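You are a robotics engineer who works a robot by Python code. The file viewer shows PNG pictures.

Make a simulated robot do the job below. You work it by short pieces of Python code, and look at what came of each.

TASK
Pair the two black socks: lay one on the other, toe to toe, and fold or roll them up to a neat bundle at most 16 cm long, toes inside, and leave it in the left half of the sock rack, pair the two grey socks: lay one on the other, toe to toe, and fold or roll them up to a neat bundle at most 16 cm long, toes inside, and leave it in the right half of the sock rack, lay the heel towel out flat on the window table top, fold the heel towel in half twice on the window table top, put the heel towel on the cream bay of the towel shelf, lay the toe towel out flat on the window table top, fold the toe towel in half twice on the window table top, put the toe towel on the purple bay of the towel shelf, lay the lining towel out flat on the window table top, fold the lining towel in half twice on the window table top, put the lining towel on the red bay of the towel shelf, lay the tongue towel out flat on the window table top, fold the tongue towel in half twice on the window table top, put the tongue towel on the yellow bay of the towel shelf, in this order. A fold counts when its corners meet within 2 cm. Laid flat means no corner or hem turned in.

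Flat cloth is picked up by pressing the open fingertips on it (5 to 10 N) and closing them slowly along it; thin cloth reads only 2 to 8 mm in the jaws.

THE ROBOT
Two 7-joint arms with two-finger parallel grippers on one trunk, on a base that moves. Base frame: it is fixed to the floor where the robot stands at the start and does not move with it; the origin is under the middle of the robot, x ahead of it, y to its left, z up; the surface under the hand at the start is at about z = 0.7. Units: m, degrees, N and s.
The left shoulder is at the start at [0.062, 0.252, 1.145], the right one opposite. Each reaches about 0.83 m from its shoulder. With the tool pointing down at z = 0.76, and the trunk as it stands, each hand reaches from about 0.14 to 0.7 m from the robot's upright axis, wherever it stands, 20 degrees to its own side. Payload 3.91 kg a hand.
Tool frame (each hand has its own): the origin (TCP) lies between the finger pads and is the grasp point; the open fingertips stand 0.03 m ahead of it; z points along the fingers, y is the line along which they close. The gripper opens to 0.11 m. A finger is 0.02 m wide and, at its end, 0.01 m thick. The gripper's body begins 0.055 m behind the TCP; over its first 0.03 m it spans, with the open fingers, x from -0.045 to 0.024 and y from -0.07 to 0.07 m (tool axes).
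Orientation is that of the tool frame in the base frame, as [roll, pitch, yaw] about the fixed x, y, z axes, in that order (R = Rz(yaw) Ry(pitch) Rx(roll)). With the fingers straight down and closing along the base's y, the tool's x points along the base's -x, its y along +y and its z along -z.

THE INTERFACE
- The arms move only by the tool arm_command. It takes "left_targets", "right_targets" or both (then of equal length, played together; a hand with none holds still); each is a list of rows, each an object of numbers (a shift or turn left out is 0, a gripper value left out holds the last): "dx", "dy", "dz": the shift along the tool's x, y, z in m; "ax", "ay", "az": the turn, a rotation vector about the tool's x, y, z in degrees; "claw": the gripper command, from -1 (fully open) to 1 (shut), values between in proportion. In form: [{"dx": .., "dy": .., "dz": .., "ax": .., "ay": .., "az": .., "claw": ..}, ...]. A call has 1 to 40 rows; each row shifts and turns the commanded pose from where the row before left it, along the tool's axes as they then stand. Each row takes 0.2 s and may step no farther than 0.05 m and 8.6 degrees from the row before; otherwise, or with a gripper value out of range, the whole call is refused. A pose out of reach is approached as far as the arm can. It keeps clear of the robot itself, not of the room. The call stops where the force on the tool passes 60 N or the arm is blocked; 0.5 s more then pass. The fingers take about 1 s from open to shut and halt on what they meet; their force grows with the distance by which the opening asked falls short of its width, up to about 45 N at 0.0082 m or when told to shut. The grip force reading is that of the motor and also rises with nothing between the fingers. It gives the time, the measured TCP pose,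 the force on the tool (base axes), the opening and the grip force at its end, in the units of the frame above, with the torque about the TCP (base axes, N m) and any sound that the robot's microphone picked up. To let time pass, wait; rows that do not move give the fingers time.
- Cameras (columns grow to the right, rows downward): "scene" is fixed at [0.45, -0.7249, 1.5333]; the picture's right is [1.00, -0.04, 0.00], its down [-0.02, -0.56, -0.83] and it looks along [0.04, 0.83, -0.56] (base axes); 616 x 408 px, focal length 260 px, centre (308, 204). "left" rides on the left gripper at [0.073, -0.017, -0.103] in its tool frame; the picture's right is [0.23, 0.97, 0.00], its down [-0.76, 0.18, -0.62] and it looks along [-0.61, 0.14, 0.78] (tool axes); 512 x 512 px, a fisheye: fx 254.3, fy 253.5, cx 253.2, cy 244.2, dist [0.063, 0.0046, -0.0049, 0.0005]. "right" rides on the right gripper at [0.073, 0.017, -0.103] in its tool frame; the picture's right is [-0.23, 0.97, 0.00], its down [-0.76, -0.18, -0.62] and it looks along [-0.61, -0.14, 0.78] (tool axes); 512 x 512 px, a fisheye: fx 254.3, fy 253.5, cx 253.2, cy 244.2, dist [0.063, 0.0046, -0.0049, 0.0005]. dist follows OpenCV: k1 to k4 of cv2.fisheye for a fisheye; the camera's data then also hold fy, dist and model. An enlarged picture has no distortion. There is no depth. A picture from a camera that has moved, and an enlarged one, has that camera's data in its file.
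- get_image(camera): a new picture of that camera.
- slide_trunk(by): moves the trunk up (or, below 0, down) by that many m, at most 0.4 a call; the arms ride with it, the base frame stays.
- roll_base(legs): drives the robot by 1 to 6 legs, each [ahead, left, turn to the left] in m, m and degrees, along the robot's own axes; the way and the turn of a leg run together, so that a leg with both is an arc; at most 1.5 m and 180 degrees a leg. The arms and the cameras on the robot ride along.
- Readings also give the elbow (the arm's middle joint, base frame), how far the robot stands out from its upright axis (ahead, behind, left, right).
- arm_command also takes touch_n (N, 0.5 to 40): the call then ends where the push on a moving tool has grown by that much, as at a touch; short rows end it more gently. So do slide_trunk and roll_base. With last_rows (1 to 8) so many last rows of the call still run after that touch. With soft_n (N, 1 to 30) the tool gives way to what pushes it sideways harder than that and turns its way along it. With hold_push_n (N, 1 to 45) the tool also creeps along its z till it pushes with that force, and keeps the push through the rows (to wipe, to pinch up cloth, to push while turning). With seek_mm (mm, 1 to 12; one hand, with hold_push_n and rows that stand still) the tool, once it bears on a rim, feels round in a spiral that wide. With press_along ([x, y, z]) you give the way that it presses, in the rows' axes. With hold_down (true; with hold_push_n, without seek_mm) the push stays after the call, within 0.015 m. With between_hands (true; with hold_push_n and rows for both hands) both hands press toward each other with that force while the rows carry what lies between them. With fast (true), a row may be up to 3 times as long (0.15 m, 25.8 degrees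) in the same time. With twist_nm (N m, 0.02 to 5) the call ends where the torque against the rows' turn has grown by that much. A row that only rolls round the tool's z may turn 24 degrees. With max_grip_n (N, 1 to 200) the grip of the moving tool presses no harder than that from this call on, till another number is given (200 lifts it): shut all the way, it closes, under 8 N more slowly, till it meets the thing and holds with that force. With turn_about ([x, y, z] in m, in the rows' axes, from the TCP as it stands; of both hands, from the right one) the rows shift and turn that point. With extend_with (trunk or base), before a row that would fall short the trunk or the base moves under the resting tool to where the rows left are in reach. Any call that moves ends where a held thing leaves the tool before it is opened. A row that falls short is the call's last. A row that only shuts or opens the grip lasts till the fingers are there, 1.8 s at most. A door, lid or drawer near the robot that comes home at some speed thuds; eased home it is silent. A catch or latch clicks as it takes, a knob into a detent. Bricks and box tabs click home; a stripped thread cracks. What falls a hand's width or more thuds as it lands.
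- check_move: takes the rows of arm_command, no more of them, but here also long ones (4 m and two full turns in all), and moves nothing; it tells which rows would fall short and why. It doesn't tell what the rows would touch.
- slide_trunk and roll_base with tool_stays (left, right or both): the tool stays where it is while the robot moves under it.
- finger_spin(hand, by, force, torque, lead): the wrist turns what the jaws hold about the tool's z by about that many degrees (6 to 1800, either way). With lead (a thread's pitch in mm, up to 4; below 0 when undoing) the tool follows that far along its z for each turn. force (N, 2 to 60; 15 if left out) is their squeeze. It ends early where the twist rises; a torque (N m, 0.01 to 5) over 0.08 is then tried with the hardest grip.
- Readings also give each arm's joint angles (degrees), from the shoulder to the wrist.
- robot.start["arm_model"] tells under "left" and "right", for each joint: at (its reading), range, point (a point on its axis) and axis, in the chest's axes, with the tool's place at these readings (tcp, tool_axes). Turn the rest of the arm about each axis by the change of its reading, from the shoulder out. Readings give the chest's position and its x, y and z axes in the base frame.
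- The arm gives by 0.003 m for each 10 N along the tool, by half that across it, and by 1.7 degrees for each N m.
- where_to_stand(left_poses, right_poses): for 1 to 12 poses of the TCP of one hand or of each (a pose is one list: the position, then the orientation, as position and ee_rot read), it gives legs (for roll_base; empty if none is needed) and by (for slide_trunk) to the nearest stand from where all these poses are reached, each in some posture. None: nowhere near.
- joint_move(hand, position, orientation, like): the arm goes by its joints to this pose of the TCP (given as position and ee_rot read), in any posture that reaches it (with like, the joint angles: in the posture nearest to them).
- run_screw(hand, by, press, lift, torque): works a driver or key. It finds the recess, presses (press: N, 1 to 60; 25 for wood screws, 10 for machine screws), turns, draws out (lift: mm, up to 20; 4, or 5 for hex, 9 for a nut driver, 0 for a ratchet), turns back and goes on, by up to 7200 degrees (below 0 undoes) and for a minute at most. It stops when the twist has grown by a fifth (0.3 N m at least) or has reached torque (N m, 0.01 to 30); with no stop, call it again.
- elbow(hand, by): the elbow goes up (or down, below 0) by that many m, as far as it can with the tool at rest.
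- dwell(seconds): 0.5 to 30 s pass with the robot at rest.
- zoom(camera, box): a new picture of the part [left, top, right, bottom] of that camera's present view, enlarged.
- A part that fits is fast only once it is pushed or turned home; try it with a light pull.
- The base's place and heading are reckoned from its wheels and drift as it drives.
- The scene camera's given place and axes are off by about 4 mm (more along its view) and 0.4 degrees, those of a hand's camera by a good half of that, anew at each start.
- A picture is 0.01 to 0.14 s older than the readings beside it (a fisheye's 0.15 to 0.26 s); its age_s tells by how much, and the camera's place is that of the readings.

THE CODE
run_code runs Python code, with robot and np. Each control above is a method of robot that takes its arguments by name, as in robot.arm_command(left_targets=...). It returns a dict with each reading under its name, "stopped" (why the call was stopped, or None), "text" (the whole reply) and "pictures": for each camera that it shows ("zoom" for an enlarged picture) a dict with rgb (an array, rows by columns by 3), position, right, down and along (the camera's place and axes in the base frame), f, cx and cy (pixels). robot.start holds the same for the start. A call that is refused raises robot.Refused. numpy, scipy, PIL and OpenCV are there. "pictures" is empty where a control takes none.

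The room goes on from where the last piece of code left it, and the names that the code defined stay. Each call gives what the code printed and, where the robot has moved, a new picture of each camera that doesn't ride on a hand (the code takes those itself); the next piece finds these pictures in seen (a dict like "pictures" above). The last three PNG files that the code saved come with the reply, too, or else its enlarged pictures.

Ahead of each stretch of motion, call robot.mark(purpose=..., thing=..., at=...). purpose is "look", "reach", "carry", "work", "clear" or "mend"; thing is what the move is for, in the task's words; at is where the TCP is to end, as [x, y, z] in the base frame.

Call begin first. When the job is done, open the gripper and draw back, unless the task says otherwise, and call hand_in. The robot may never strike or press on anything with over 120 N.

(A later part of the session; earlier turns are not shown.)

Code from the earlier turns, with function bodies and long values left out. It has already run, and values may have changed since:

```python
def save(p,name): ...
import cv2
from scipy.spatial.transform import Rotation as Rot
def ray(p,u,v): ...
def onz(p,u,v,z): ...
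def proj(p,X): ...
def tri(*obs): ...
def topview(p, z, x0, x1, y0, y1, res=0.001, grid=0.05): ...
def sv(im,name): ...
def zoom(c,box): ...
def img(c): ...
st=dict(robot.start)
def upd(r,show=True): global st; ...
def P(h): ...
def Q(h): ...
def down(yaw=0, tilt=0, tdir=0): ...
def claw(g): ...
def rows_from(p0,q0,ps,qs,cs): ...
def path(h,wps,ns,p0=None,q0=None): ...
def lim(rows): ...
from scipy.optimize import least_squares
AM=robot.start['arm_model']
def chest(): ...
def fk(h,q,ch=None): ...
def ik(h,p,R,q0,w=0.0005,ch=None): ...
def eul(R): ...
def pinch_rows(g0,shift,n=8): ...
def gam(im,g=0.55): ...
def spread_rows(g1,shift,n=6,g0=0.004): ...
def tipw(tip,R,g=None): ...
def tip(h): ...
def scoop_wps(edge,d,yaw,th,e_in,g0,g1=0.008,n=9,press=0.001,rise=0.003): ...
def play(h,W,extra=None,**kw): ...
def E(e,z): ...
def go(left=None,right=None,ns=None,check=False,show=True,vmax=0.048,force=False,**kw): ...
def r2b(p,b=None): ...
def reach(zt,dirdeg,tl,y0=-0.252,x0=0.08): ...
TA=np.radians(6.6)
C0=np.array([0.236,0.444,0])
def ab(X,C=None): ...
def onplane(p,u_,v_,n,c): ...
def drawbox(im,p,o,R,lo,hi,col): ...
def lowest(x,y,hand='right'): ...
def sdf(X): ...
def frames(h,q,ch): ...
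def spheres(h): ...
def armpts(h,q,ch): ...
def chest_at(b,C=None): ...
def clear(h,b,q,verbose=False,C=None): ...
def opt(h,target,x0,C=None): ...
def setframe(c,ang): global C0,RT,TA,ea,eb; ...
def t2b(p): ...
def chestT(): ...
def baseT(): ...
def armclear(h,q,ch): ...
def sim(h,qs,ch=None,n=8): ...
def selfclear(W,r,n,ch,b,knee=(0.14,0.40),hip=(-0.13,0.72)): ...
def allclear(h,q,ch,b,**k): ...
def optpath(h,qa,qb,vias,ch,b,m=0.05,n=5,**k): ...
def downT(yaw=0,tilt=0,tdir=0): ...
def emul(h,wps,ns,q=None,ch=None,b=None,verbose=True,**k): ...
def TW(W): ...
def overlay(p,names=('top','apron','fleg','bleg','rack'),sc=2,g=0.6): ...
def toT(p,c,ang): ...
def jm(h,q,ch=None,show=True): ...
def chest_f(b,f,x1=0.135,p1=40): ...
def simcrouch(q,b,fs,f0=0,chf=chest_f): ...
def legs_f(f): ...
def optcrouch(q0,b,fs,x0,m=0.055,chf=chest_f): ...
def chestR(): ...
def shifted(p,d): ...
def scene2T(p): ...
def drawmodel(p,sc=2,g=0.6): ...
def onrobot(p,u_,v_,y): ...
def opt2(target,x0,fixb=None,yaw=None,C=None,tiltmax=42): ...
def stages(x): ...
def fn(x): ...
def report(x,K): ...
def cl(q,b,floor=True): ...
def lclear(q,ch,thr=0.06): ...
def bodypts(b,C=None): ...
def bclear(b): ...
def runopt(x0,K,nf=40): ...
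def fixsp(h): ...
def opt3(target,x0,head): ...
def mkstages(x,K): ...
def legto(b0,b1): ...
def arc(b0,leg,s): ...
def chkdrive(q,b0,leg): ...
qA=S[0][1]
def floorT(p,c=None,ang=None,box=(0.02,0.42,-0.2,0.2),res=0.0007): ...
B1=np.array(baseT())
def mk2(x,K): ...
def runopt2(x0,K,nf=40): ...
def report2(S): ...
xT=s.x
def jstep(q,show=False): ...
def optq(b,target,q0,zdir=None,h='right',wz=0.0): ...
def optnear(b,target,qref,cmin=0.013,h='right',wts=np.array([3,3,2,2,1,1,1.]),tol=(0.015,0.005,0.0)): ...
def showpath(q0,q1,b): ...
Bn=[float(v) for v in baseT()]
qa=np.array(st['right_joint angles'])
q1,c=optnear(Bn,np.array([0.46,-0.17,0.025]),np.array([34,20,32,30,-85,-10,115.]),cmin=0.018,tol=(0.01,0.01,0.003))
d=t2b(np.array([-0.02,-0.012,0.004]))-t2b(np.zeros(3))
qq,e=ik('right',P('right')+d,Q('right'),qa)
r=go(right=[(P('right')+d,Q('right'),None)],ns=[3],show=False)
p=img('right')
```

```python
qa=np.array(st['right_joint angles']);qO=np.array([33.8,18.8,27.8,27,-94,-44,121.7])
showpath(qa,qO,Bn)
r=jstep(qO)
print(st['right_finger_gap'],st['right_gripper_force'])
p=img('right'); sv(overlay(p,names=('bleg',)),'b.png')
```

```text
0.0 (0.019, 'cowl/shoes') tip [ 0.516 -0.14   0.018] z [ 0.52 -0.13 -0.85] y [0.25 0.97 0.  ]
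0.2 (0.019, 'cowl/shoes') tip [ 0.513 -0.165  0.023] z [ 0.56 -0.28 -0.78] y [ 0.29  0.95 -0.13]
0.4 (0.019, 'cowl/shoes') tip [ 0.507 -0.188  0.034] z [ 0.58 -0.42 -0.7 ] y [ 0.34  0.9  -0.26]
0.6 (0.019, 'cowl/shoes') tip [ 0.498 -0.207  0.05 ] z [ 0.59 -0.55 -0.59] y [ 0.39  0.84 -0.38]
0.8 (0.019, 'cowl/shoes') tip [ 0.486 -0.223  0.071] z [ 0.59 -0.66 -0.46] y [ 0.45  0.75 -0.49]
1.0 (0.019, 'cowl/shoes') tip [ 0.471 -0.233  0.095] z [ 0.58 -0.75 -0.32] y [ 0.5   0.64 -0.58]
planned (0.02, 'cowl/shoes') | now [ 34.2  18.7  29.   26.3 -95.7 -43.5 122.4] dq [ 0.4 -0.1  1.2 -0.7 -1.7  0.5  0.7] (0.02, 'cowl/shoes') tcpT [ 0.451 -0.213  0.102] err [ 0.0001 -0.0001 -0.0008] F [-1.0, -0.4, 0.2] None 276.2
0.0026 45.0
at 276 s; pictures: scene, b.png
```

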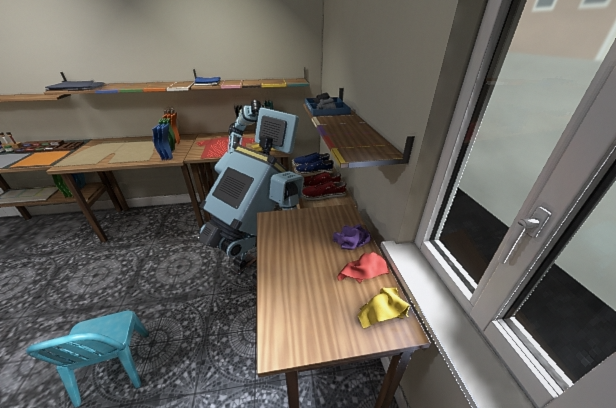

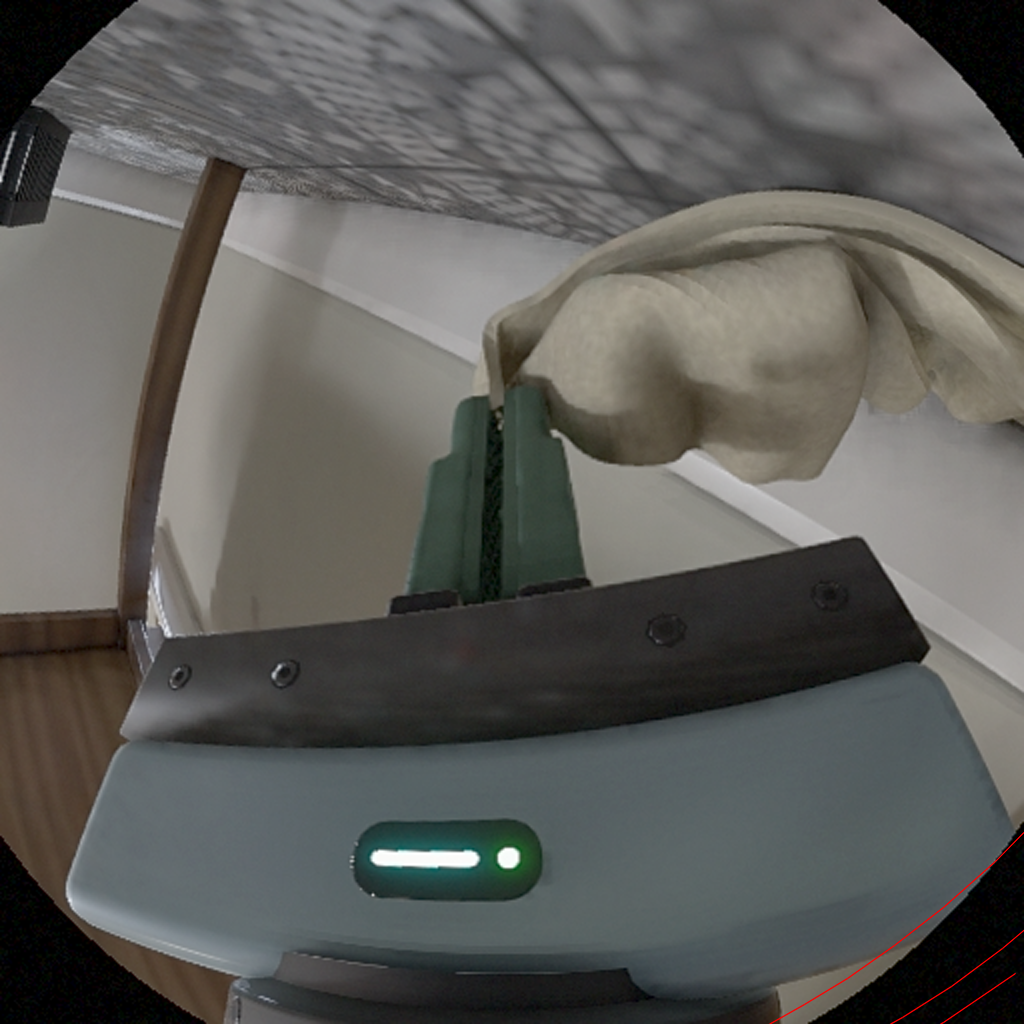

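```python
print(np.round(xT,2),qA)
qa=np.array(st['right_joint angles'])
leg=legto(baseT(),B1);print(leg);chkdrive(qa,baseT(),leg)
sc_=100 if np.abs(xT[:7]).max()<5 else 1
seq=[qa,xT[7:14]*sc_,xT[:7]*sc_,(xT[:7]*sc_+np.array(qA))/2,np.array(qA,float)]
for a_,b_ in zip(seq[:-1],seq[1:]): print(b_.round(1));showpath(a_,b_,B1)
```

```text
[  32.65    2.3    19.29   30.49  -86.89  -76.03  106.07   42.44    9.68
   86.54   16.   -132.83  -67.07  136.93   34.14   19.62   25.09   25.71
  -91.98  -44.65  122.75] [-1.20405892e+01 -1.63220495e-02  4.01848783e+00  1.20922390e+02
 -1.43454990e+01 -5.86941099e+01  5.18637557e+01]
[-0.0015502023593987947, 0.07713940875955341, -0.10000000000000142]
[-0.109  0.215 42.5  ] (0.019, 'cowl/shoes') Lupper 0.054
[-0.116  0.221 42.488] (0.025, 'elbow/rack') Lupper 0.051
[-0.122  0.228 42.475] (0.026, 'elbow/rack') Lupper 0.048
[-0.129  0.235 42.462] (0.028, 'elbow/rack') Lupper 0.044
[-0.136  0.242 42.45 ] (0.029, 'elbow/fleg') Lupper 0.04
[-0.142  0.249 42.438] (0.026, 'elbow/fleg') Lupper 0.036
[-0.149  0.256 42.425] (0.023, 'elbow/fleg') Lupper 0.033
[-0.156  0.263 42.412] (0.022, 'elbow/fleg') Lcowl 0.029
[-0.162  0.27  42.4  ] (0.021, 'fore/fleg') Lcowl 0.022
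[  42.4    9.7   86.5   16.  -132.8  -67.1  136.9]
0.0 (0.021, 'fore/fleg') tip [ 0.417 -0.179  0.093] z [ 0.58 -0.75 -0.33] y [ 0.5   0.64 -0.58]
0.2 (0.023, 'fore/fleg') tip [ 0.391 -0.203  0.111] z [ 0.49 -0.84 -0.24] y [ 0.63  0.53 -0.56]
0.4 (0.024, 'fore/fleg') tip [ 0.356 -0.219  0.123] z [ 0.39 -0.91 -0.16] y [ 0.73  0.41 -0.54]
0.6 (0.028, 'fore/fleg') tip [ 0.314 -0.225  0.13 ] z [ 0.28 -0.96 -0.1 ] y [ 0.8   0.29 -0.52]
0.8 (0.03, 'fore/rack') tip [ 0.27  -0.221  0.132] z [ 0.16 -0.99 -0.05] y [ 0.85  0.17 -0.5 ]
1.0 (0.03, 'fore/fleg') tip [ 0.225 -0.206  0.131] z [ 0.05 -1.   -0.02] y [ 0.87  0.05 -0.48]
[ 32.6   2.3  19.3  30.5 -86.9 -76.  106.1]
0.0 (0.03, 'fore/fleg') tip [ 0.225 -0.206  0.131] z [ 0.05 -1.   -0.02] y [ 0.87  0.05 -0.48]
0.2 (0.028, 'fore/fleg') tip [ 0.242 -0.199  0.136] z [ 0.13 -0.99  0.01] y [ 0.82  0.1  -0.57]
0.4 (0.027, 'fore/rack') tip [ 0.257 -0.18   0.134] z [ 0.22 -0.98  0.02] y [ 0.75  0.15 -0.64]
0.6 (0.026, 'fore/rack') tip [ 0.267 -0.153  0.125] z [ 0.29 -0.96 -0.  ] y [ 0.67  0.21 -0.71]
0.8 (0.03, 'cam/fleg') tip [ 0.269 -0.117  0.109] z [ 0.37 -0.93 -0.05] y [ 0.57  0.27 -0.77]
1.0 (0.027, 'body/rack') tip [ 0.259 -0.074  0.089] z [ 0.43 -0.9  -0.13] y [ 0.45  0.33 -0.83]
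[ 10.3   1.1  11.7  75.7 -50.6 -67.4  79. ]
0.0 (0.027, 'body/rack') tip [ 0.259 -0.074  0.089] z [ 0.43 -0.9  -0.13] y [ 0.45  0.33 -0.83]
0.2 (0.026, 'cam/fleg') tip [ 0.251 -0.081  0.087] z [ 0.38 -0.91 -0.19] y [ 0.45  0.36 -0.82]
0.4 (0.028, 'cam/fleg') tip [ 0.243 -0.083  0.085] z [ 0.34 -0.9  -0.26] y [ 0.44  0.4  -0.81]
0.6 (0.022, 'elbow/fleg') tip [ 0.235 -0.078  0.083] z [ 0.31 -0.88 -0.36] y [ 0.42  0.46 -0.78]
0.8 (0.019, 'elbow/fleg') tip [ 0.227 -0.066  0.083] z [ 0.28 -0.84 -0.46] y [ 0.39  0.54 -0.75]
1.0 (0.022, 'elbow/fleg') tip [ 0.219 -0.048  0.084] z [ 0.27 -0.78 -0.56] y [ 0.36  0.62 -0.7 ]
[-12.   -0.    4.  120.9 -14.3 -58.7  51.9]
0.0 (0.022, 'elbow/fleg') tip [ 0.219 -0.048  0.084] z [ 0.27 -0.78 -0.56] y [ 0.36  0.62 -0.7 ]
0.2 (0.023, 'fore/fleg') tip [ 0.21  -0.023  0.089] z [ 0.26 -0.7  -0.67] y [ 0.31  0.71 -0.63]
0.4 (0.024, 'fore/fleg') tip [0.201 0.007 0.099] z [ 0.25 -0.59 -0.77] y [ 0.26  0.8  -0.54]
0.6 (0.028, 'fore/fleg') tip [0.192 0.043 0.114] z [ 0.24 -0.47 -0.85] y [ 0.21  0.88 -0.43]
0.8 (0.033, 'fore/fleg') tip [0.182 0.082 0.136] z [ 0.23 -0.32 -0.92] y [ 0.15  0.94 -0.3 ]
1.0 (0.03, 'upper/top') tip [0.172 0.124 0.167] z [ 0.22 -0.17 -0.96] y [ 0.09  0.98 -0.15]
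at 276 s; pictures: none, as the robot has not moved
```

```python
robot.mark(purpose="carry",thing="heel towel",at=[float(v) for v in t2b(np.array([0.165,0.13,0.196]))])
leg=legto(baseT(),B1);leg[2]=0.0
r=upd(robot.roll_base(legs=[leg]),False);print(r['stopped'],baseT(),st['right_finger_gap'])
if r['stopped'] is None:
    r=jstep(seq[1]);print(st['right_finger_gap'])
p=img('right'); sv(overlay(p,names=('bleg','fleg','rack')),'b.png')
```

```text
None [np.float64(-0.16499126833834865), np.float64(0.273303922502928), np.float64(42.5)] 0.0026
planned (0.021, 'fore/fleg') | now [  40.9    9.1   77.5   17.6 -123.   -67.6  135.4] dq [-1.5 -0.6 -9.   1.6  9.8 -0.5 -1.5] (0.024, 'fore/fleg') tcpT [ 0.221 -0.177  0.132] err [ 0.0004 -0.0005 -0.0004] F [0.8, -0.6, 0.1] None 280.4
0.0026
at 281 s; pictures: scene, b.png
```

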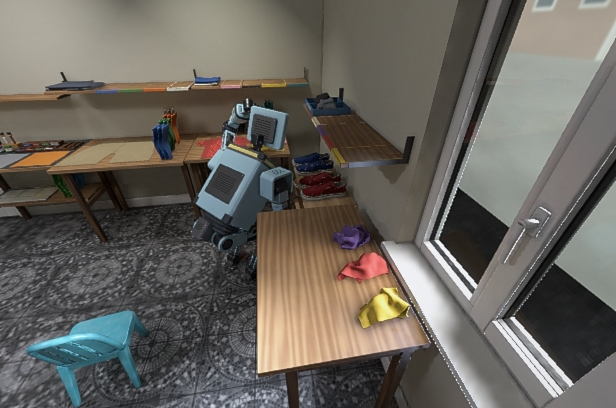

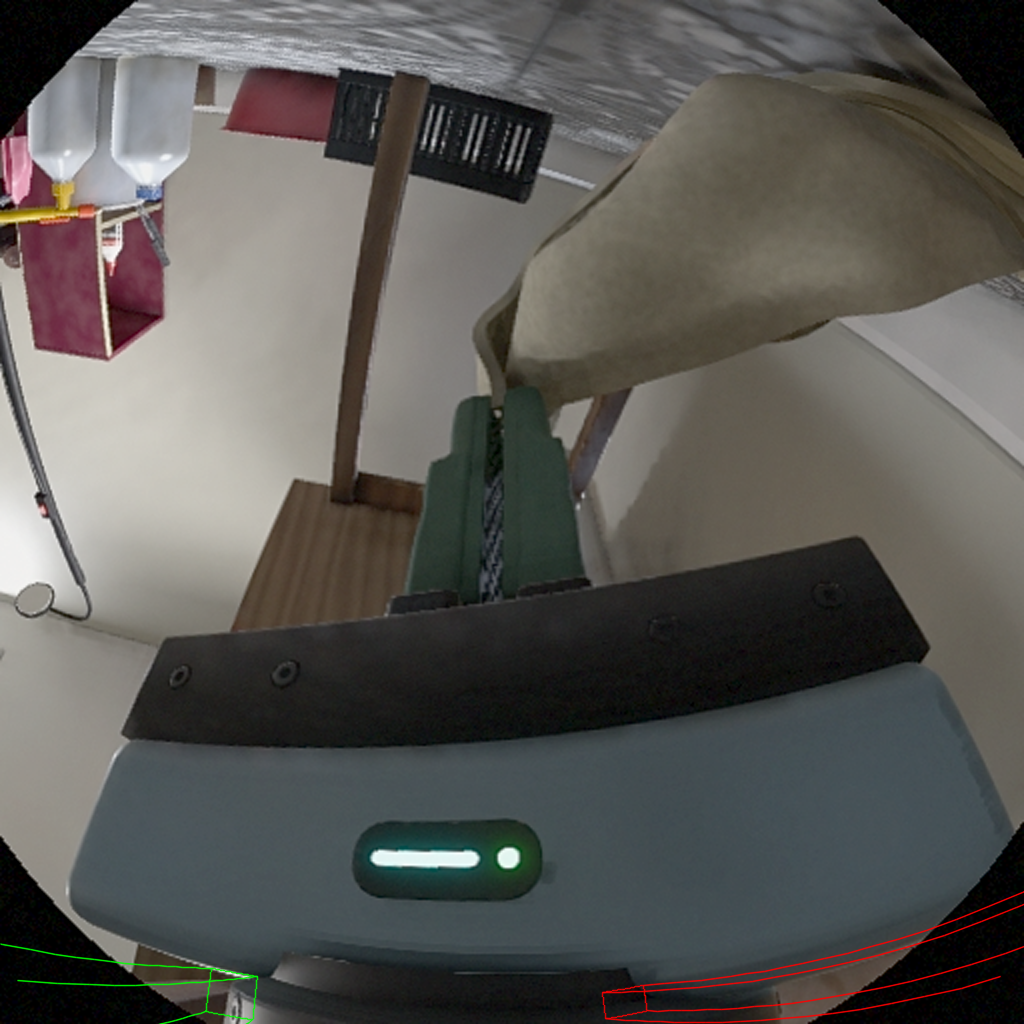

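```python
for q_ in seq[2:]:
    qa=np.array(st['right_joint angles'])
    pre=min(armclear('right',qa+(q_-qa)*t,chestT())[:2] for t in np.linspace(0.1,1,10))
    if pre[0]<0.012: print('tight',pre);break
    r=jstep(q_);print(st['right_finger_gap'])
    if r['stopped']: break
p=img('right'); sv(overlay(p,names=('bleg','fleg','rack')),'b.png')
```

```text
planned (0.023, 'cam/fleg') | now [ 31.7   2.6  17.4  32.  -84.7 -76.5 105.1] dq [-0.9  0.3 -1.9  1.5  2.2 -0.5 -1. ] (0.026, 'cam/fleg') tcpT [ 0.242 -0.047  0.095] err [-0.0012 -0.0005  0.0013] F [-0.2, 0.2, 0.9] None 283.3
0.0024
planned (0.02, 'elbow/fleg') | now [ 10.2   1.3  11.3  75.9 -50.3 -67.5  79.2] dq [-0.1  0.2 -0.4  0.2  0.3 -0.1  0.2] (0.023, 'fore/fleg') tcpT [ 0.207 -0.024  0.103] err [-0.0011  0.0001  0.0013] F [0.5, -0.2, 0.8] None 285.5
0.0023
planned (0.023, 'fore/fleg') | now [-12.   -1.6   4.9 121.1 -14.3 -58.4  49.9] dq [ 0.  -1.6  0.9  0.2  0.   0.3 -2. ] (0.034, 'upper/top') tcpT [0.161 0.13  0.195] err [-0.0019  0.0006 -0.0008] F [0.6, 0.1, -1.5] None 287.7
0.0023
at 288 s; pictures: scene, b.png
```

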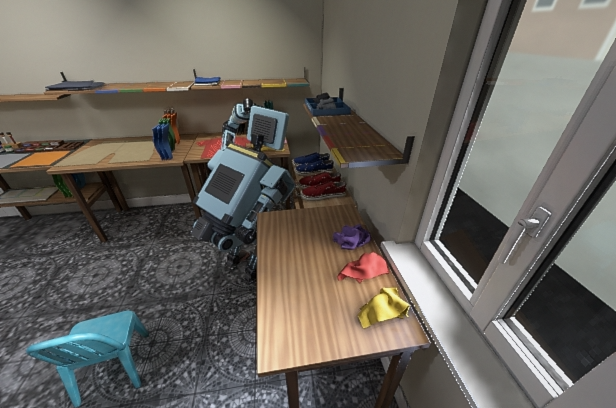

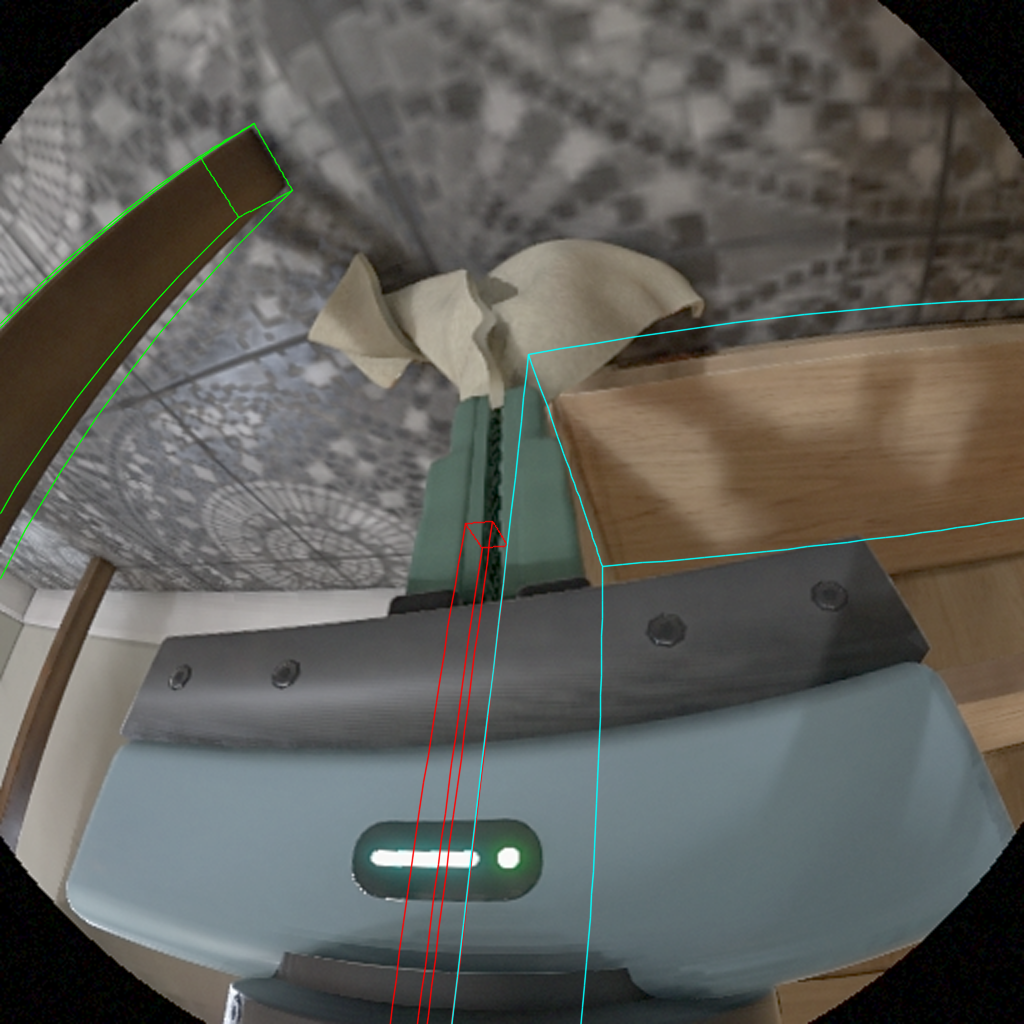

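```python
qa=np.array(st['right_joint angles'])
B0=[-0.314,0.277,29.6]
leg=legto(baseT(),B0);print(leg);chkdrive(qa,baseT(),leg)
print(st['left_joint angles'],ab(P('left')))
```

```text
[-0.11847498556309785, 0.09051679911863592, -12.899999999999999]
[-0.165  0.274 42.5  ] (0.037, 'upper/top') Lcowl 0.019
[-0.184  0.272 40.888] (0.041, 'upper/top') Lcowl 0.02
[-0.202  0.271 39.275] (0.044, 'upper/top') Lcowl 0.021
[-0.221  0.271 37.662] (0.051, 'body/fleg') Lcowl 0.021
[-0.24   0.271 36.05 ] (0.042, 'body/fleg') Lcowl 0.021
[-0.258  0.272 34.438] (0.04, 'body/fleg') Lcowl 0.021
[-0.277  0.273 32.825] (0.049, 'body/fleg') Lcowl 0.021
[-0.296  0.275 31.213] (0.066, 'body/fleg') Lcowl 0.021
[-0.314  0.277 29.6  ] (0.073, 'cowl/top') Lcowl 0.02
[169.7, 42.1, -57.6, 108.0, -103.3, 109.0, -121.8] [0.09  0.803 0.997]
at 288 s; pictures: none, as the robot has not moved
```

```python
def chf(b,f): # f=0 standing at start height, 1 crouched
    fs=[0,0.539,1.0];return chest_at(b,dict(x=np.interp(f,fs,[0.042,0.087,0.14]),z=np.interp(f,fs,[1.154,0.941,0.76]),pitch=np.interp(f,fs,[25.9,39.6,47.6])))
ql=np.array(st['left_joint angles'])
for B0 in ([-0.42,0.24,25.],[-0.45,0.20,20.]):
    leg=legto(baseT(),B0);print(B0,leg);chkdrive(qa,baseT(),leg)
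    simcrouch(qa,B0,[0.9,0.75,0.5,0.25,0.0],f0=1,chf=chf)
    print(fk('right',qa,chf(B0,1))[0],fk('left',ql,chf(B0,1))[0])
```

```text
[-0.42, 0.24, 25.0] [-0.23134467602587044, 0.11407736777084902, -17.5]
[-0.165  0.274 42.5  ] (0.037, 'upper/top') Lcowl 0.019
[-0.196  0.265 40.312] (0.037, 'upper/top') Lcowl 0.027
[-0.228  0.258 38.125] (0.041, 'body/fleg') Lupper 0.031
[-0.259  0.252 35.938] (0.027, 'body/fleg') Lupper 0.034
[-0.291  0.247 33.75 ] (0.047, 'body/fleg') Lupper 0.036
[-0.323  0.243 31.562] (0.053, 'cowl/top') Lupper 0.038
[-0.356  0.241 29.375] (0.06, 'cowl/top') Lupper 0.04
[-0.388  0.24  27.188] (0.07, 'cowl/top') Lupper 0.042
[-0.42  0.24 25.  ] (0.078, 'cowl/top') Lupper 0.044
0.9 [-12.  -2.   5. 121. -14. -60.  49.] 0.0 (0.099, 'cowl/top') self 0.003 el [-0.43 -0.04  0.58]
0.75 [-12.  -1.   5. 122. -14. -63.  49.] 0.0 (0.149, 'cowl/top') self 0.003 el [-0.43 -0.04  0.63]
0.5 [-13.  -1.   5. 122. -14. -67.  48.] 0.0 (0.156, 'fore/top') self 0.004 el [-0.44 -0.04  0.71]
0.25 [-16.  -1.   5. 121. -14. -70.  47.] 0.0 (0.138, 'fore/top') self 0.003 el [-0.45 -0.05  0.8 ]
0.0 [-19.  -1.   5. 120. -14. -72.  46.] 0.0 (0.112, 'body/top') self 0.003 el [-0.45 -0.05  0.89]
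[-0.15113414  0.0075306   0.19610508] [-0.01993801  0.6710264   0.99716433]
[-0.45, 0.2, 20.0] [-0.2833995785604476, 0.08538870510773092, -22.5]
[-0.165  0.274 42.5  ] (0.037, 'upper/top') Lcowl 0.019
[-0.199  0.258 39.688] (0.031, 'upper/top') Lupper 0.032
[-0.233  0.245 36.875] (0.02, 'body/fleg') Lupper 0.037
[-0.268  0.233 34.062] (0.02, 'body/fleg') Lupper 0.044
[-0.304  0.223 31.25 ] (0.025, 'cowl/top') Lupper 0.05
[-0.34   0.214 28.438] (0.027, 'cowl/top') Lupper 0.055
[-0.376  0.208 25.625] (0.03, 'cowl/top') Lupper 0.059
[-0.413  0.203 22.812] (0.054, 'cowl/top') Lupper 0.064
[-0.45  0.2  20.  ] (0.098, 'cowl/top') Lupper 0.07
0.9 [-12.  -2.   5. 121. -14. -60.  49.] 0.0 (0.122, 'cowl/top') self 0.003 el [-0.48 -0.07  0.58]
0.75 [-12.  -1.   5. 122. -14. -63.  49.] 0.0 (0.171, 'cowl/top') self 0.003 el [-0.49 -0.08  0.63]
0.5 [-13.  -1.   5. 122. -14. -67.  48.] 0.0 (0.195, 'fore/top') self 0.004 el [-0.5  -0.08  0.71]
0.25 [-16.  -1.   5. 121. -14. -70.  47.] 0.0 (0.172, 'body/top') self 0.003 el [-0.51 -0.08  0.8 ]
0.0 [-19.  -1.   5. 120. -14. -72.  46.] 0.0 (0.145, 'body/top') self 0.003 el [-0.51 -0.08  0.89]
[-0.2024183  -0.05501799  0.19610508] [-0.01389394  0.59451851  0.99716433]
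at 288 s; pictures: none, as the robot has not moved
```

```python
B0=[-0.41,0.25,26.]
robot.mark(purpose="carry",thing="heel towel",at=[float(v) for v in t2b(np.array([-0.14,0.02,0.6]))])
r=upd(robot.roll_base(legs=[legto(baseT(),B0)]),False);print(r['stopped'],baseT(),st['right_finger_gap'])
if r['stopped'] is None:
    r=upd(robot.slide_trunk(by=0.39),False);print(r['stopped'],st['right_finger_gap'],st['trunk travel left (down, up)'],chestR(),ab(P('right')),ab(P('left')),st['right_joint angles'],st['left_joint angles'])
p=img('right'); sv(overlay(p,names=('top','fleg','rack')),'b.png')
pl=img('left'); sv(overlay(pl,names=('top','far','shelf')),'c.png')
```

```text
None [np.float64(-0.4086095018975068), np.float64(0.2486276935058653), np.float64(25.700000000000003)] 0.0023
None 0.0023 [-0.395, 0.119] (array([5.30e-02, 1.00e-03, 1.14e+00]), array([-0. , 27.2, -0.1])) [-0.134  0.019  0.586] [-0.009  0.686  1.385] [-18.1, -1.3, 4.9, 120.4, -13.7, -71.6, 46.2] [146.8, 37.7, -63.5, 93.3, -110.6, 99.3, -131.5]
at 297 s; pictures: scene, b.png, c.png
```

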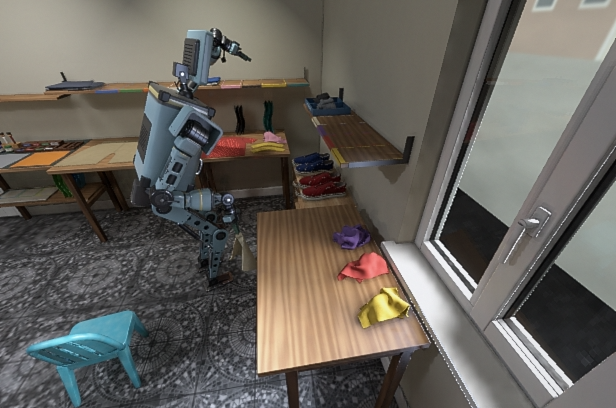

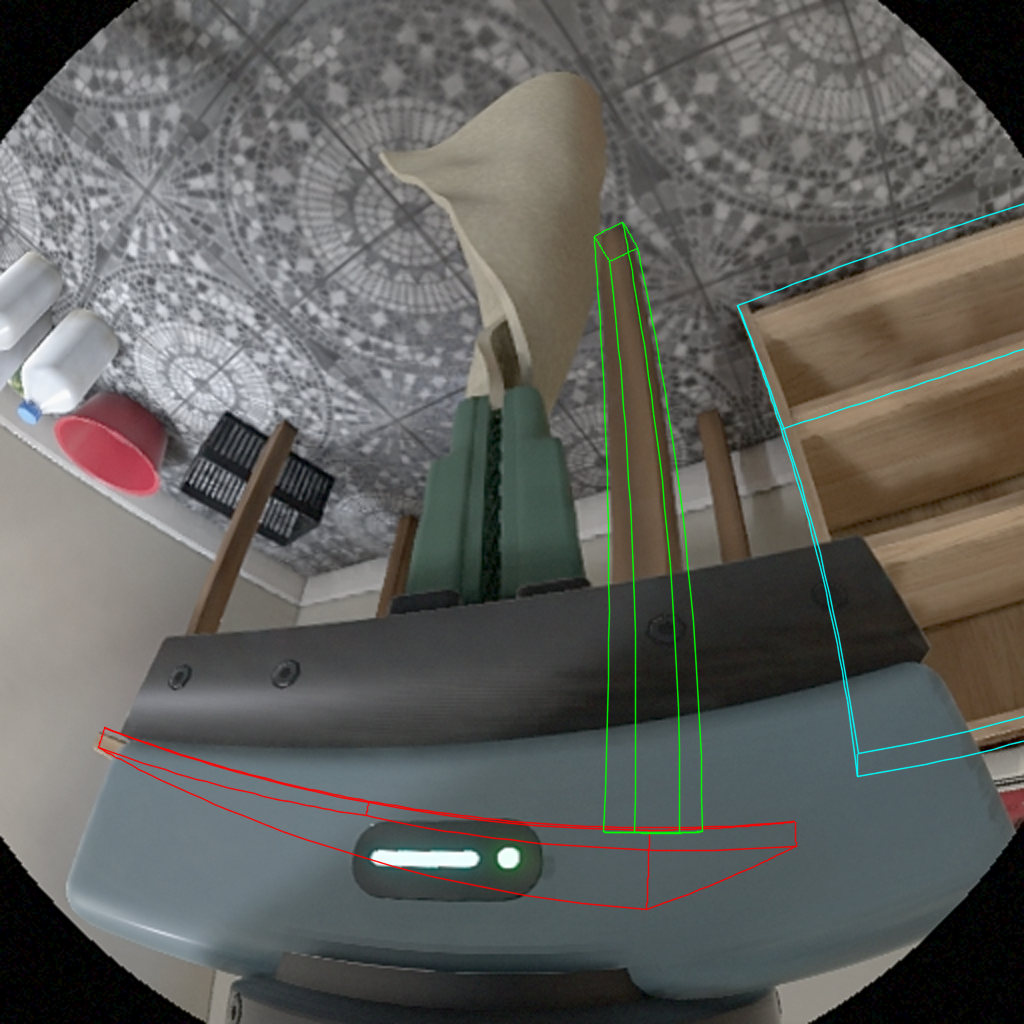

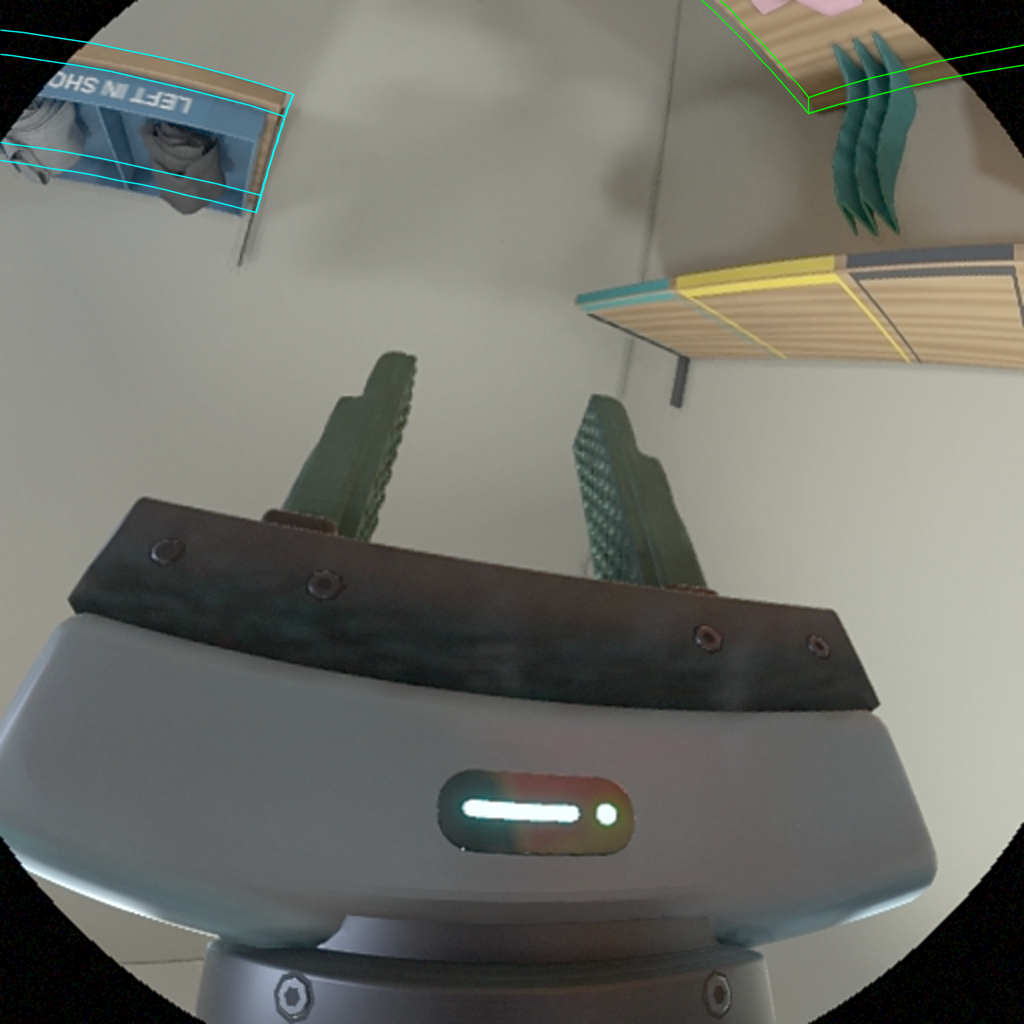

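```python
z=zoom('scene',[205,205,285,285]); sv(cv2.resize(gam(z['rgb'],0.6),None,fx=2,fy=2,interpolation=cv2.INTER_CUBIC),'a.png'); Zs=scene2T(z)
z2=zoom('scene',[10,290,190,408]); sv(cv2.resize(gam(z2['rgb'],0.7),None,fx=2,fy=2,interpolation=cv2.INTER_CUBIC),'b.png'); Zc=scene2T(z2)
z3=zoom('scene',[320,215,430,340]); sv(cv2.resize(z3['rgb'],None,fx=2,fy=2,interpolation=cv2.INTER_CUBIC),'c.png'); Zt=scene2T(z3)
print(robot.start['left_joint angles'],robot.start['right_joint angles'],robot.start['left_position'],robot.start['left_ee_rot'])
```

```text
[14.8, 143.9, 48.3, 80.8, -35.7, 115.2, -146.3] [169.6, 10.9, -88.8, 69.8, 139.3, -115.2, 71.2] [0.3684, 0.2964, 1.3817] [180.0, 0.0, -180.0]
at 299 s; pictures: a.png, b.png, c.png
```

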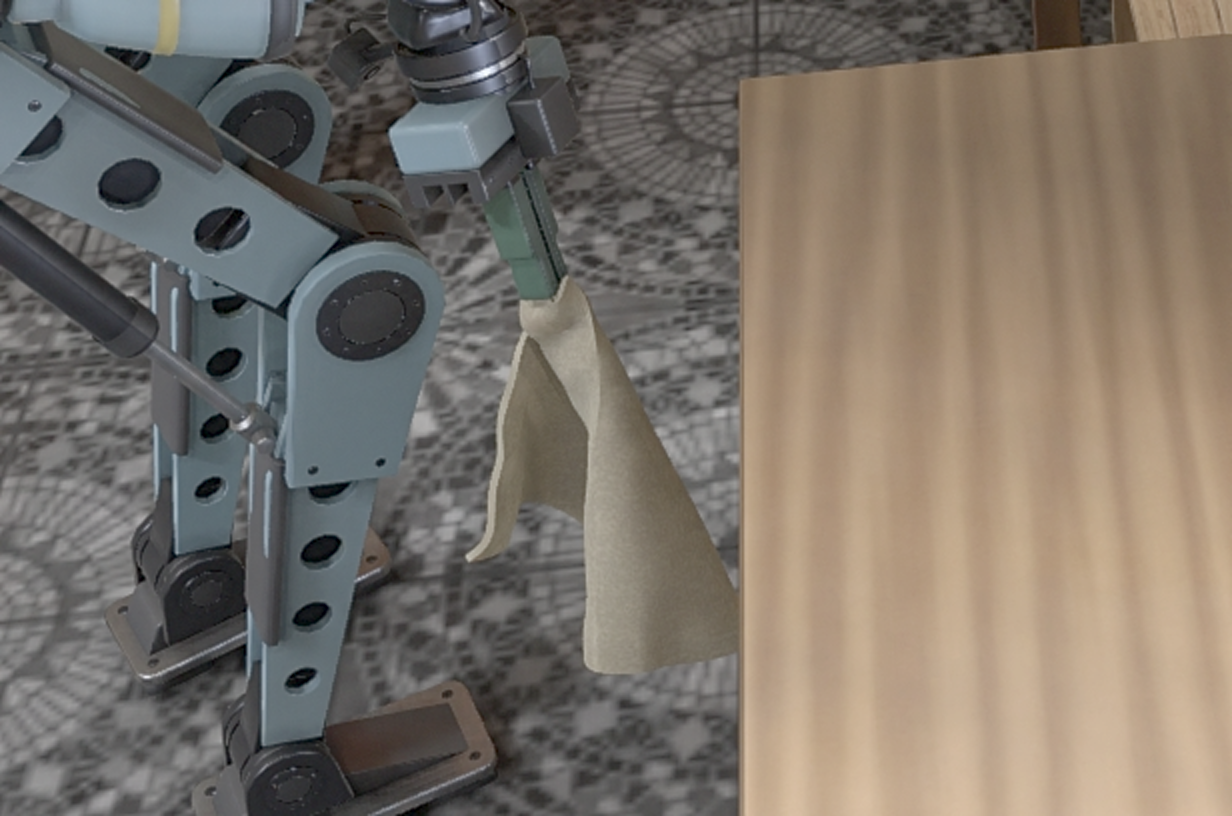

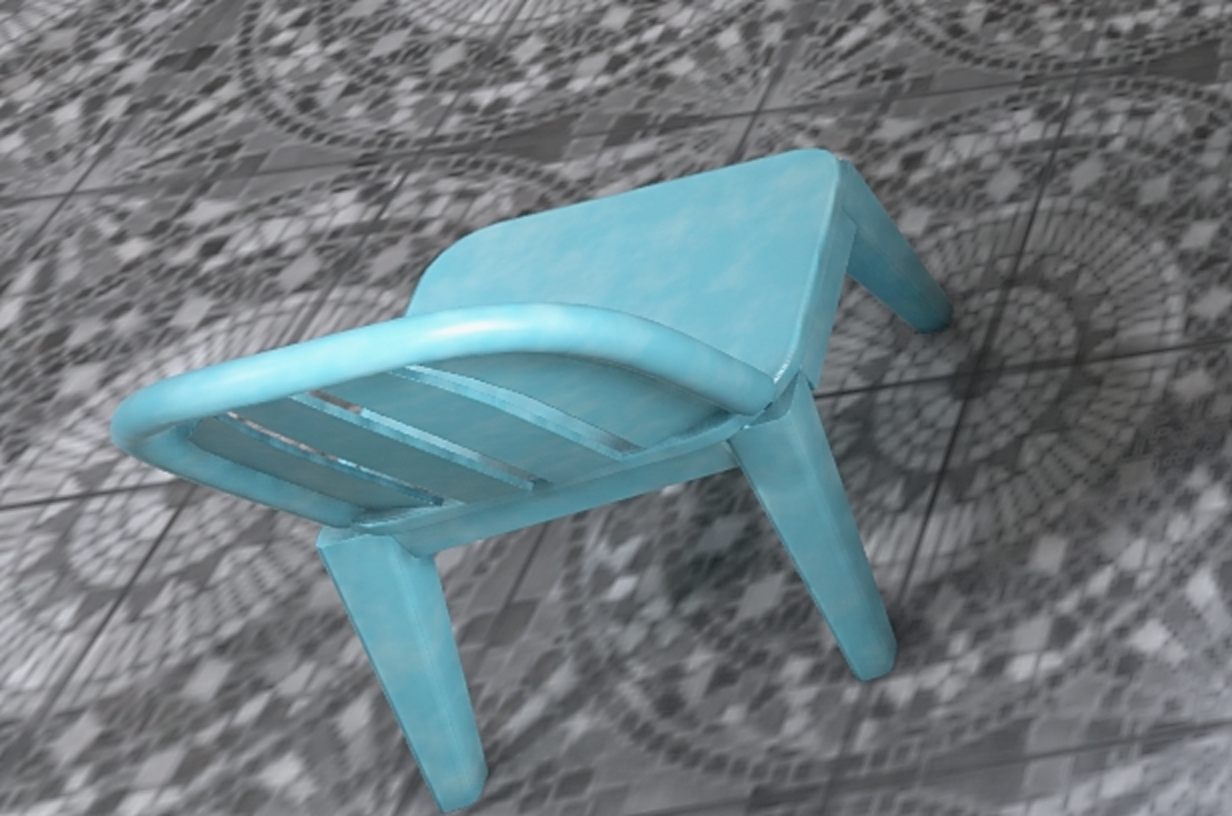

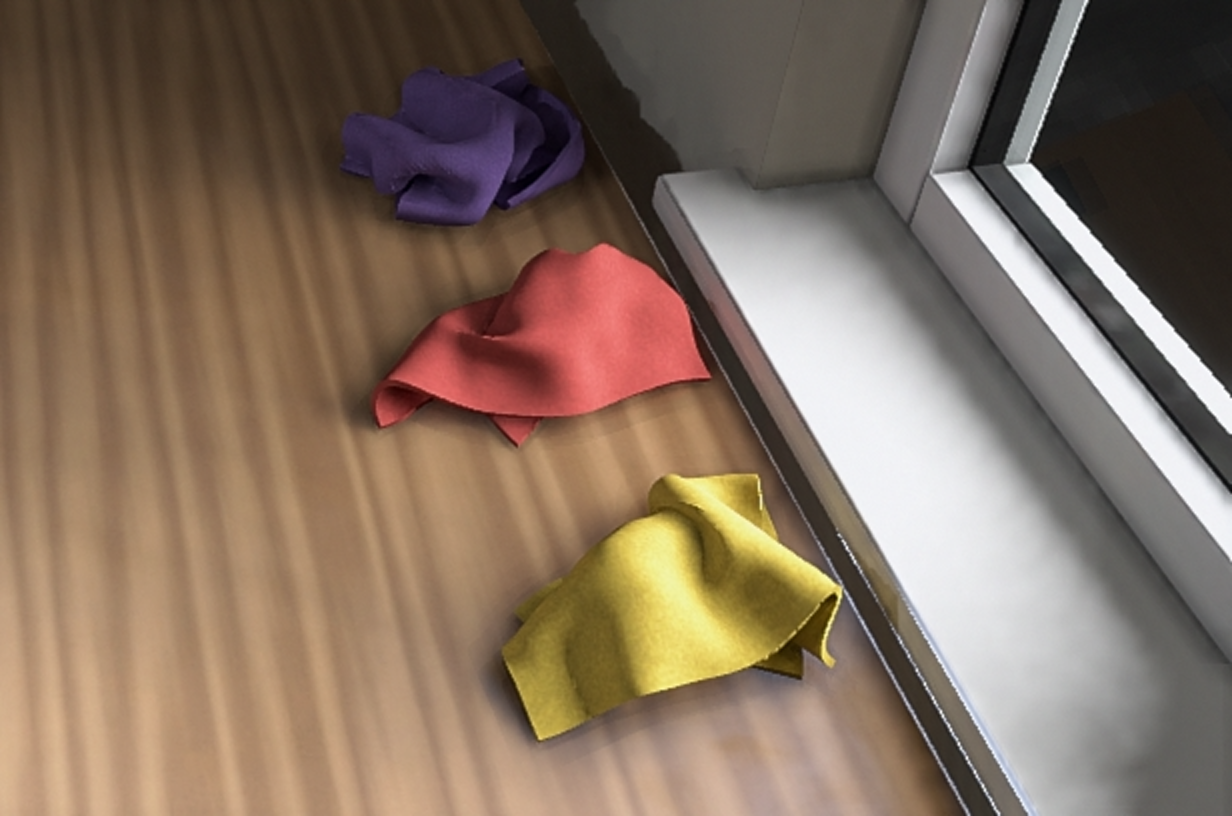

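```python
Et=toT(p,C0,np.degrees(TA))
X,e=tri((Et,381/2,153/2),(Zs,468/2,558/2));print(X,e,ab(tip('right')),np.linalg.norm(X-ab(tip('right'))))
print(proj(Zs,ab(tip('right')))*2)
for uv in [(950,320),(895,665),(485,795)]: print(onz(Zc,uv[0]/2,uv[1]/2,0))
print(onz(Zc,840/2,160/2,0.26),onz(Zc,775/2,385/2,0.26))
for nm,uvs in dict(purple=[(345,165),(398,218),(520,62),(505,208)],red=[(380,428),(518,446),(710,378),(610,245)],yellow=[(540,740),(503,652),(516,612),(760,476),(802,678),(833,665)]).items():
    print(nm,[onz(Zt,u/2,v/2,0.703).round(3).tolist() for u,v in uvs])
z=zoom('right',[170,20,330,220]); sv(cv2.resize(gam(z['rgb'],0.7),None,fx=2,fy=2,interpolation=cv2.INTER_CUBIC),'a.png')
```

```text
[-0.1951 -0.0355  0.4013] [0.0048, 0.0048] [-0.129  0.012  0.557] 0.17569277162137326
[540.71644886 289.2737799 ]
[-0.72248496 -0.18589205  0.        ]
[-0.67239789 -0.46367872  0.        ]
[-9.32962926e-01 -5.04671307e-01  2.22044605e-16]
[-0.71503425 -0.202637    0.26      ] [-0.69129007 -0.38498673  0.26      ]
purple [[0.354, -0.289, 0.703], [0.378, -0.349, 0.703], [0.518, -0.195, 0.703], [0.455, -0.351, 0.703]]
red [[0.319, -0.524, 0.703], [0.397, -0.55, 0.703], [0.533, -0.519, 0.703], [0.514, -0.397, 0.703]]
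yellow [[0.349, -0.729, 0.703], [0.346, -0.679, 0.703], [0.36, -0.657, 0.703], [0.532, -0.594, 0.703], [0.497, -0.719, 0.703], [0.517, -0.714, 0.703]]
at 299 s; pictures: a.png
```

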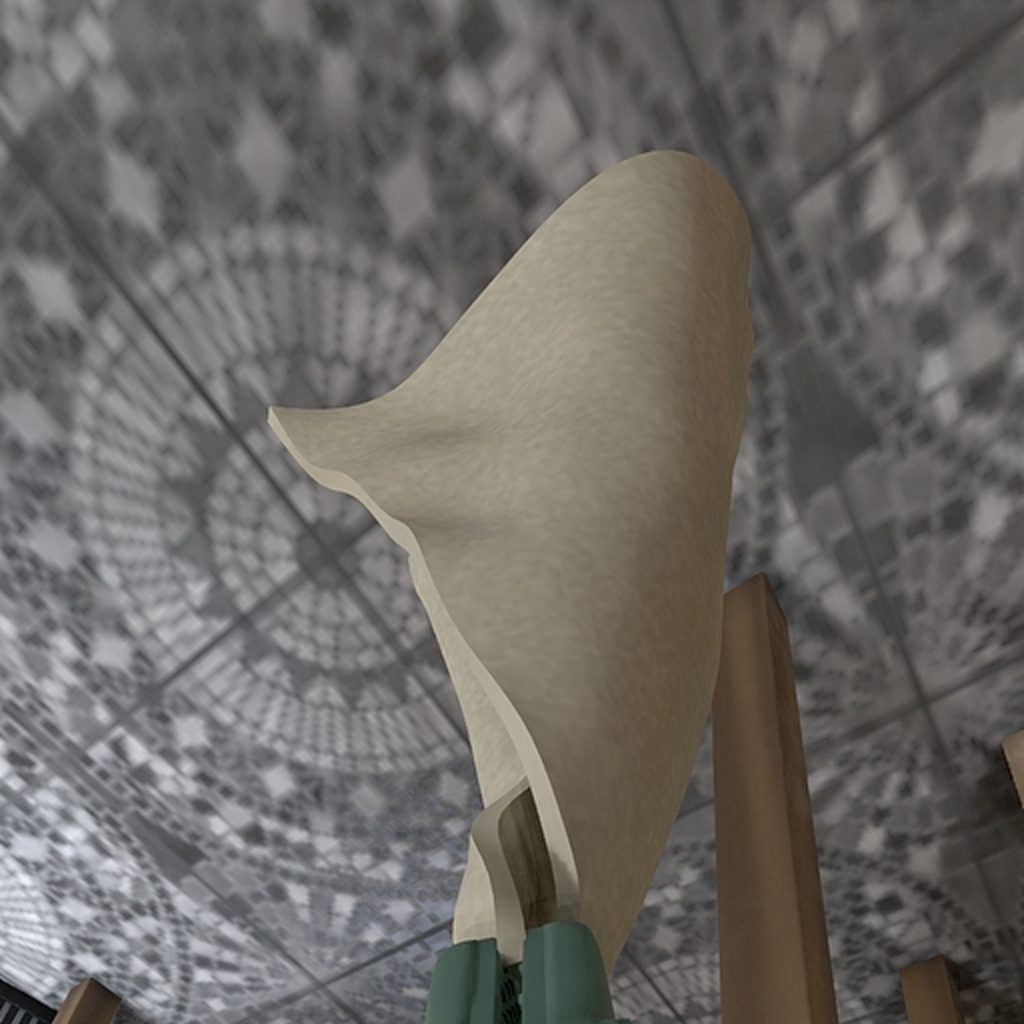

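```python
CS=dict(x=0.053,z=1.14,pitch=27.2)
ch0=chest_at([0,0,0],CS)
def natik(h,p,R,ch=None,q0=None,seeds=6,rs=0):
    ch=ch0 if ch is None else ch
    rg=np.array(AM[h]['range']);mid=rg.mean(1);half=(rg[:,1]-rg[:,0])/2;rng=np.random.default_rng(rs);out=[]
    pref=np.array([30,30,0,90,0,0,0.]);w=np.array([0.5,0.7,0.5,0.1,0.4,0.6,0.15])/100
    def f(q):
        a,b,_=fk(h,q,ch);u=(q-mid)/half
        return np.concatenate([(a-p)*100,(b*R.inv()).as_rotvec()*20,(q-pref)*w*0.1,0.2*np.maximum(0,np.abs(u)-0.85)/0.15])
    for s in range(seeds):
        x0=np.clip(q0,rg[:,0]+1,rg[:,1]-1) if (q0 is not None and s==0) else np.clip(pref+rng.normal(size=7)*[30,20,30,20,60,60,100],rg[:,0]+1,rg[:,1]-1)
        o=least_squares(f,x0,bounds=(rg[:,0],rg[:,1]),max_nfev=80);out.append((round(float(np.linalg.norm(o.fun)),3),round(float(np.linalg.norm(o.fun[:6])),3),o.x.round(0)))
    out.sort(key=lambda t:t[0]);return out
for yaw in (90,-90):
    print('yaw',yaw)
    poses=[((0.38,0.0,0.90),down(yaw,90,-90)),((0.38,0.0,0.90),Rot.from_euler('z',35,degrees=True)*down(yaw,90,-90)),((0.32,0.11,0.98),down(yaw)),((0.45,0.11,0.83),down(yaw)),((0.55,0.11,0.73),down(yaw,20,180)),((0.55,0.11,0.73),down(yaw)),((0.32,0.11,0.735),down(yaw,25,0))]
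    for p_,R_ in poses:
        o=natik('left',np.array(p_),R_,seeds=5);print(p_,o[0],fk('left',o[0][2],ch0)[2][3].round(2))
```

```text
yaw 90
(0.38, 0.0, 0.9) (0.044, 0.0, array([ 49.,  37., -51., 116., -62.,  35., -75.])) [0.19 0.43 0.88]
(0.38, 0.0, 0.9) (0.037, 0.0, array([  35.,   35.,  -54.,  131.,   -7.,  -17., -146.])) [0.13 0.42 0.85]
(0.32, 0.11, 0.98) (5.597, 5.589, array([  87.,   33.,  -53.,  135.,   86., -115.,  172.])) [0.33 0.41 1.  ]
(0.45, 0.11, 0.83) (4.4, 4.388, array([ 38., -23., -10., 113., 154., 115., -91.])) [0.16 0.12 0.84]
(0.55, 0.11, 0.73) (0.082, 0.0, array([ 86.,   9., -68.,  50.,  68., -98., 128.])) [0.36 0.28 0.97]
(0.55, 0.11, 0.73) (0.072, 0.0, array([ 70.,  12., -49.,  76.,  38., -98., 132.])) [0.31 0.3  0.9 ]
(0.32, 0.11, 0.735) (0.064, 0.0, array([  3.,  -5., -28., 132., -24., -88., 107.])) [-0.04  0.21  0.82]
yaw -90
(0.38, 0.0, 0.9) (0.045, 0.0, array([ 49.,  37., -52., 116., -61.,  34., 104.])) [0.19 0.43 0.88]
(0.38, 0.0, 0.9) (0.026, 0.0, array([ 27.,  29., -44., 131.,  20., -18.,   1.])) [0.09 0.4  0.83]
(0.32, 0.11, 0.98) (0.119, 0.004, array([115.,  34., -79., 137.,  96., -98.,  14.])) [0.36 0.41 1.13]
(0.45, 0.11, 0.83) (0.08, 0.0, array([ 88.,  30., -74., 109.,  66., -98., -16.])) [0.34 0.39 0.99]
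(0.55, 0.11, 0.73) (0.08, 0.0, array([ 86.,   9., -68.,  50.,  68., -98., -52.])) [0.36 0.28 0.97]
(0.55, 0.11, 0.73) (0.07, 0.0, array([ 70.,  12., -49.,  76.,  38., -98., -48.])) [0.31 0.3  0.9 ]
(0.32, 0.11, 0.735) (0.063, 0.0, array([  8.,   3., -33., 132., -20., -92., -64.])) [-0.01  0.25  0.81]
at 299 s; pictures: none, as the robot has not moved
```

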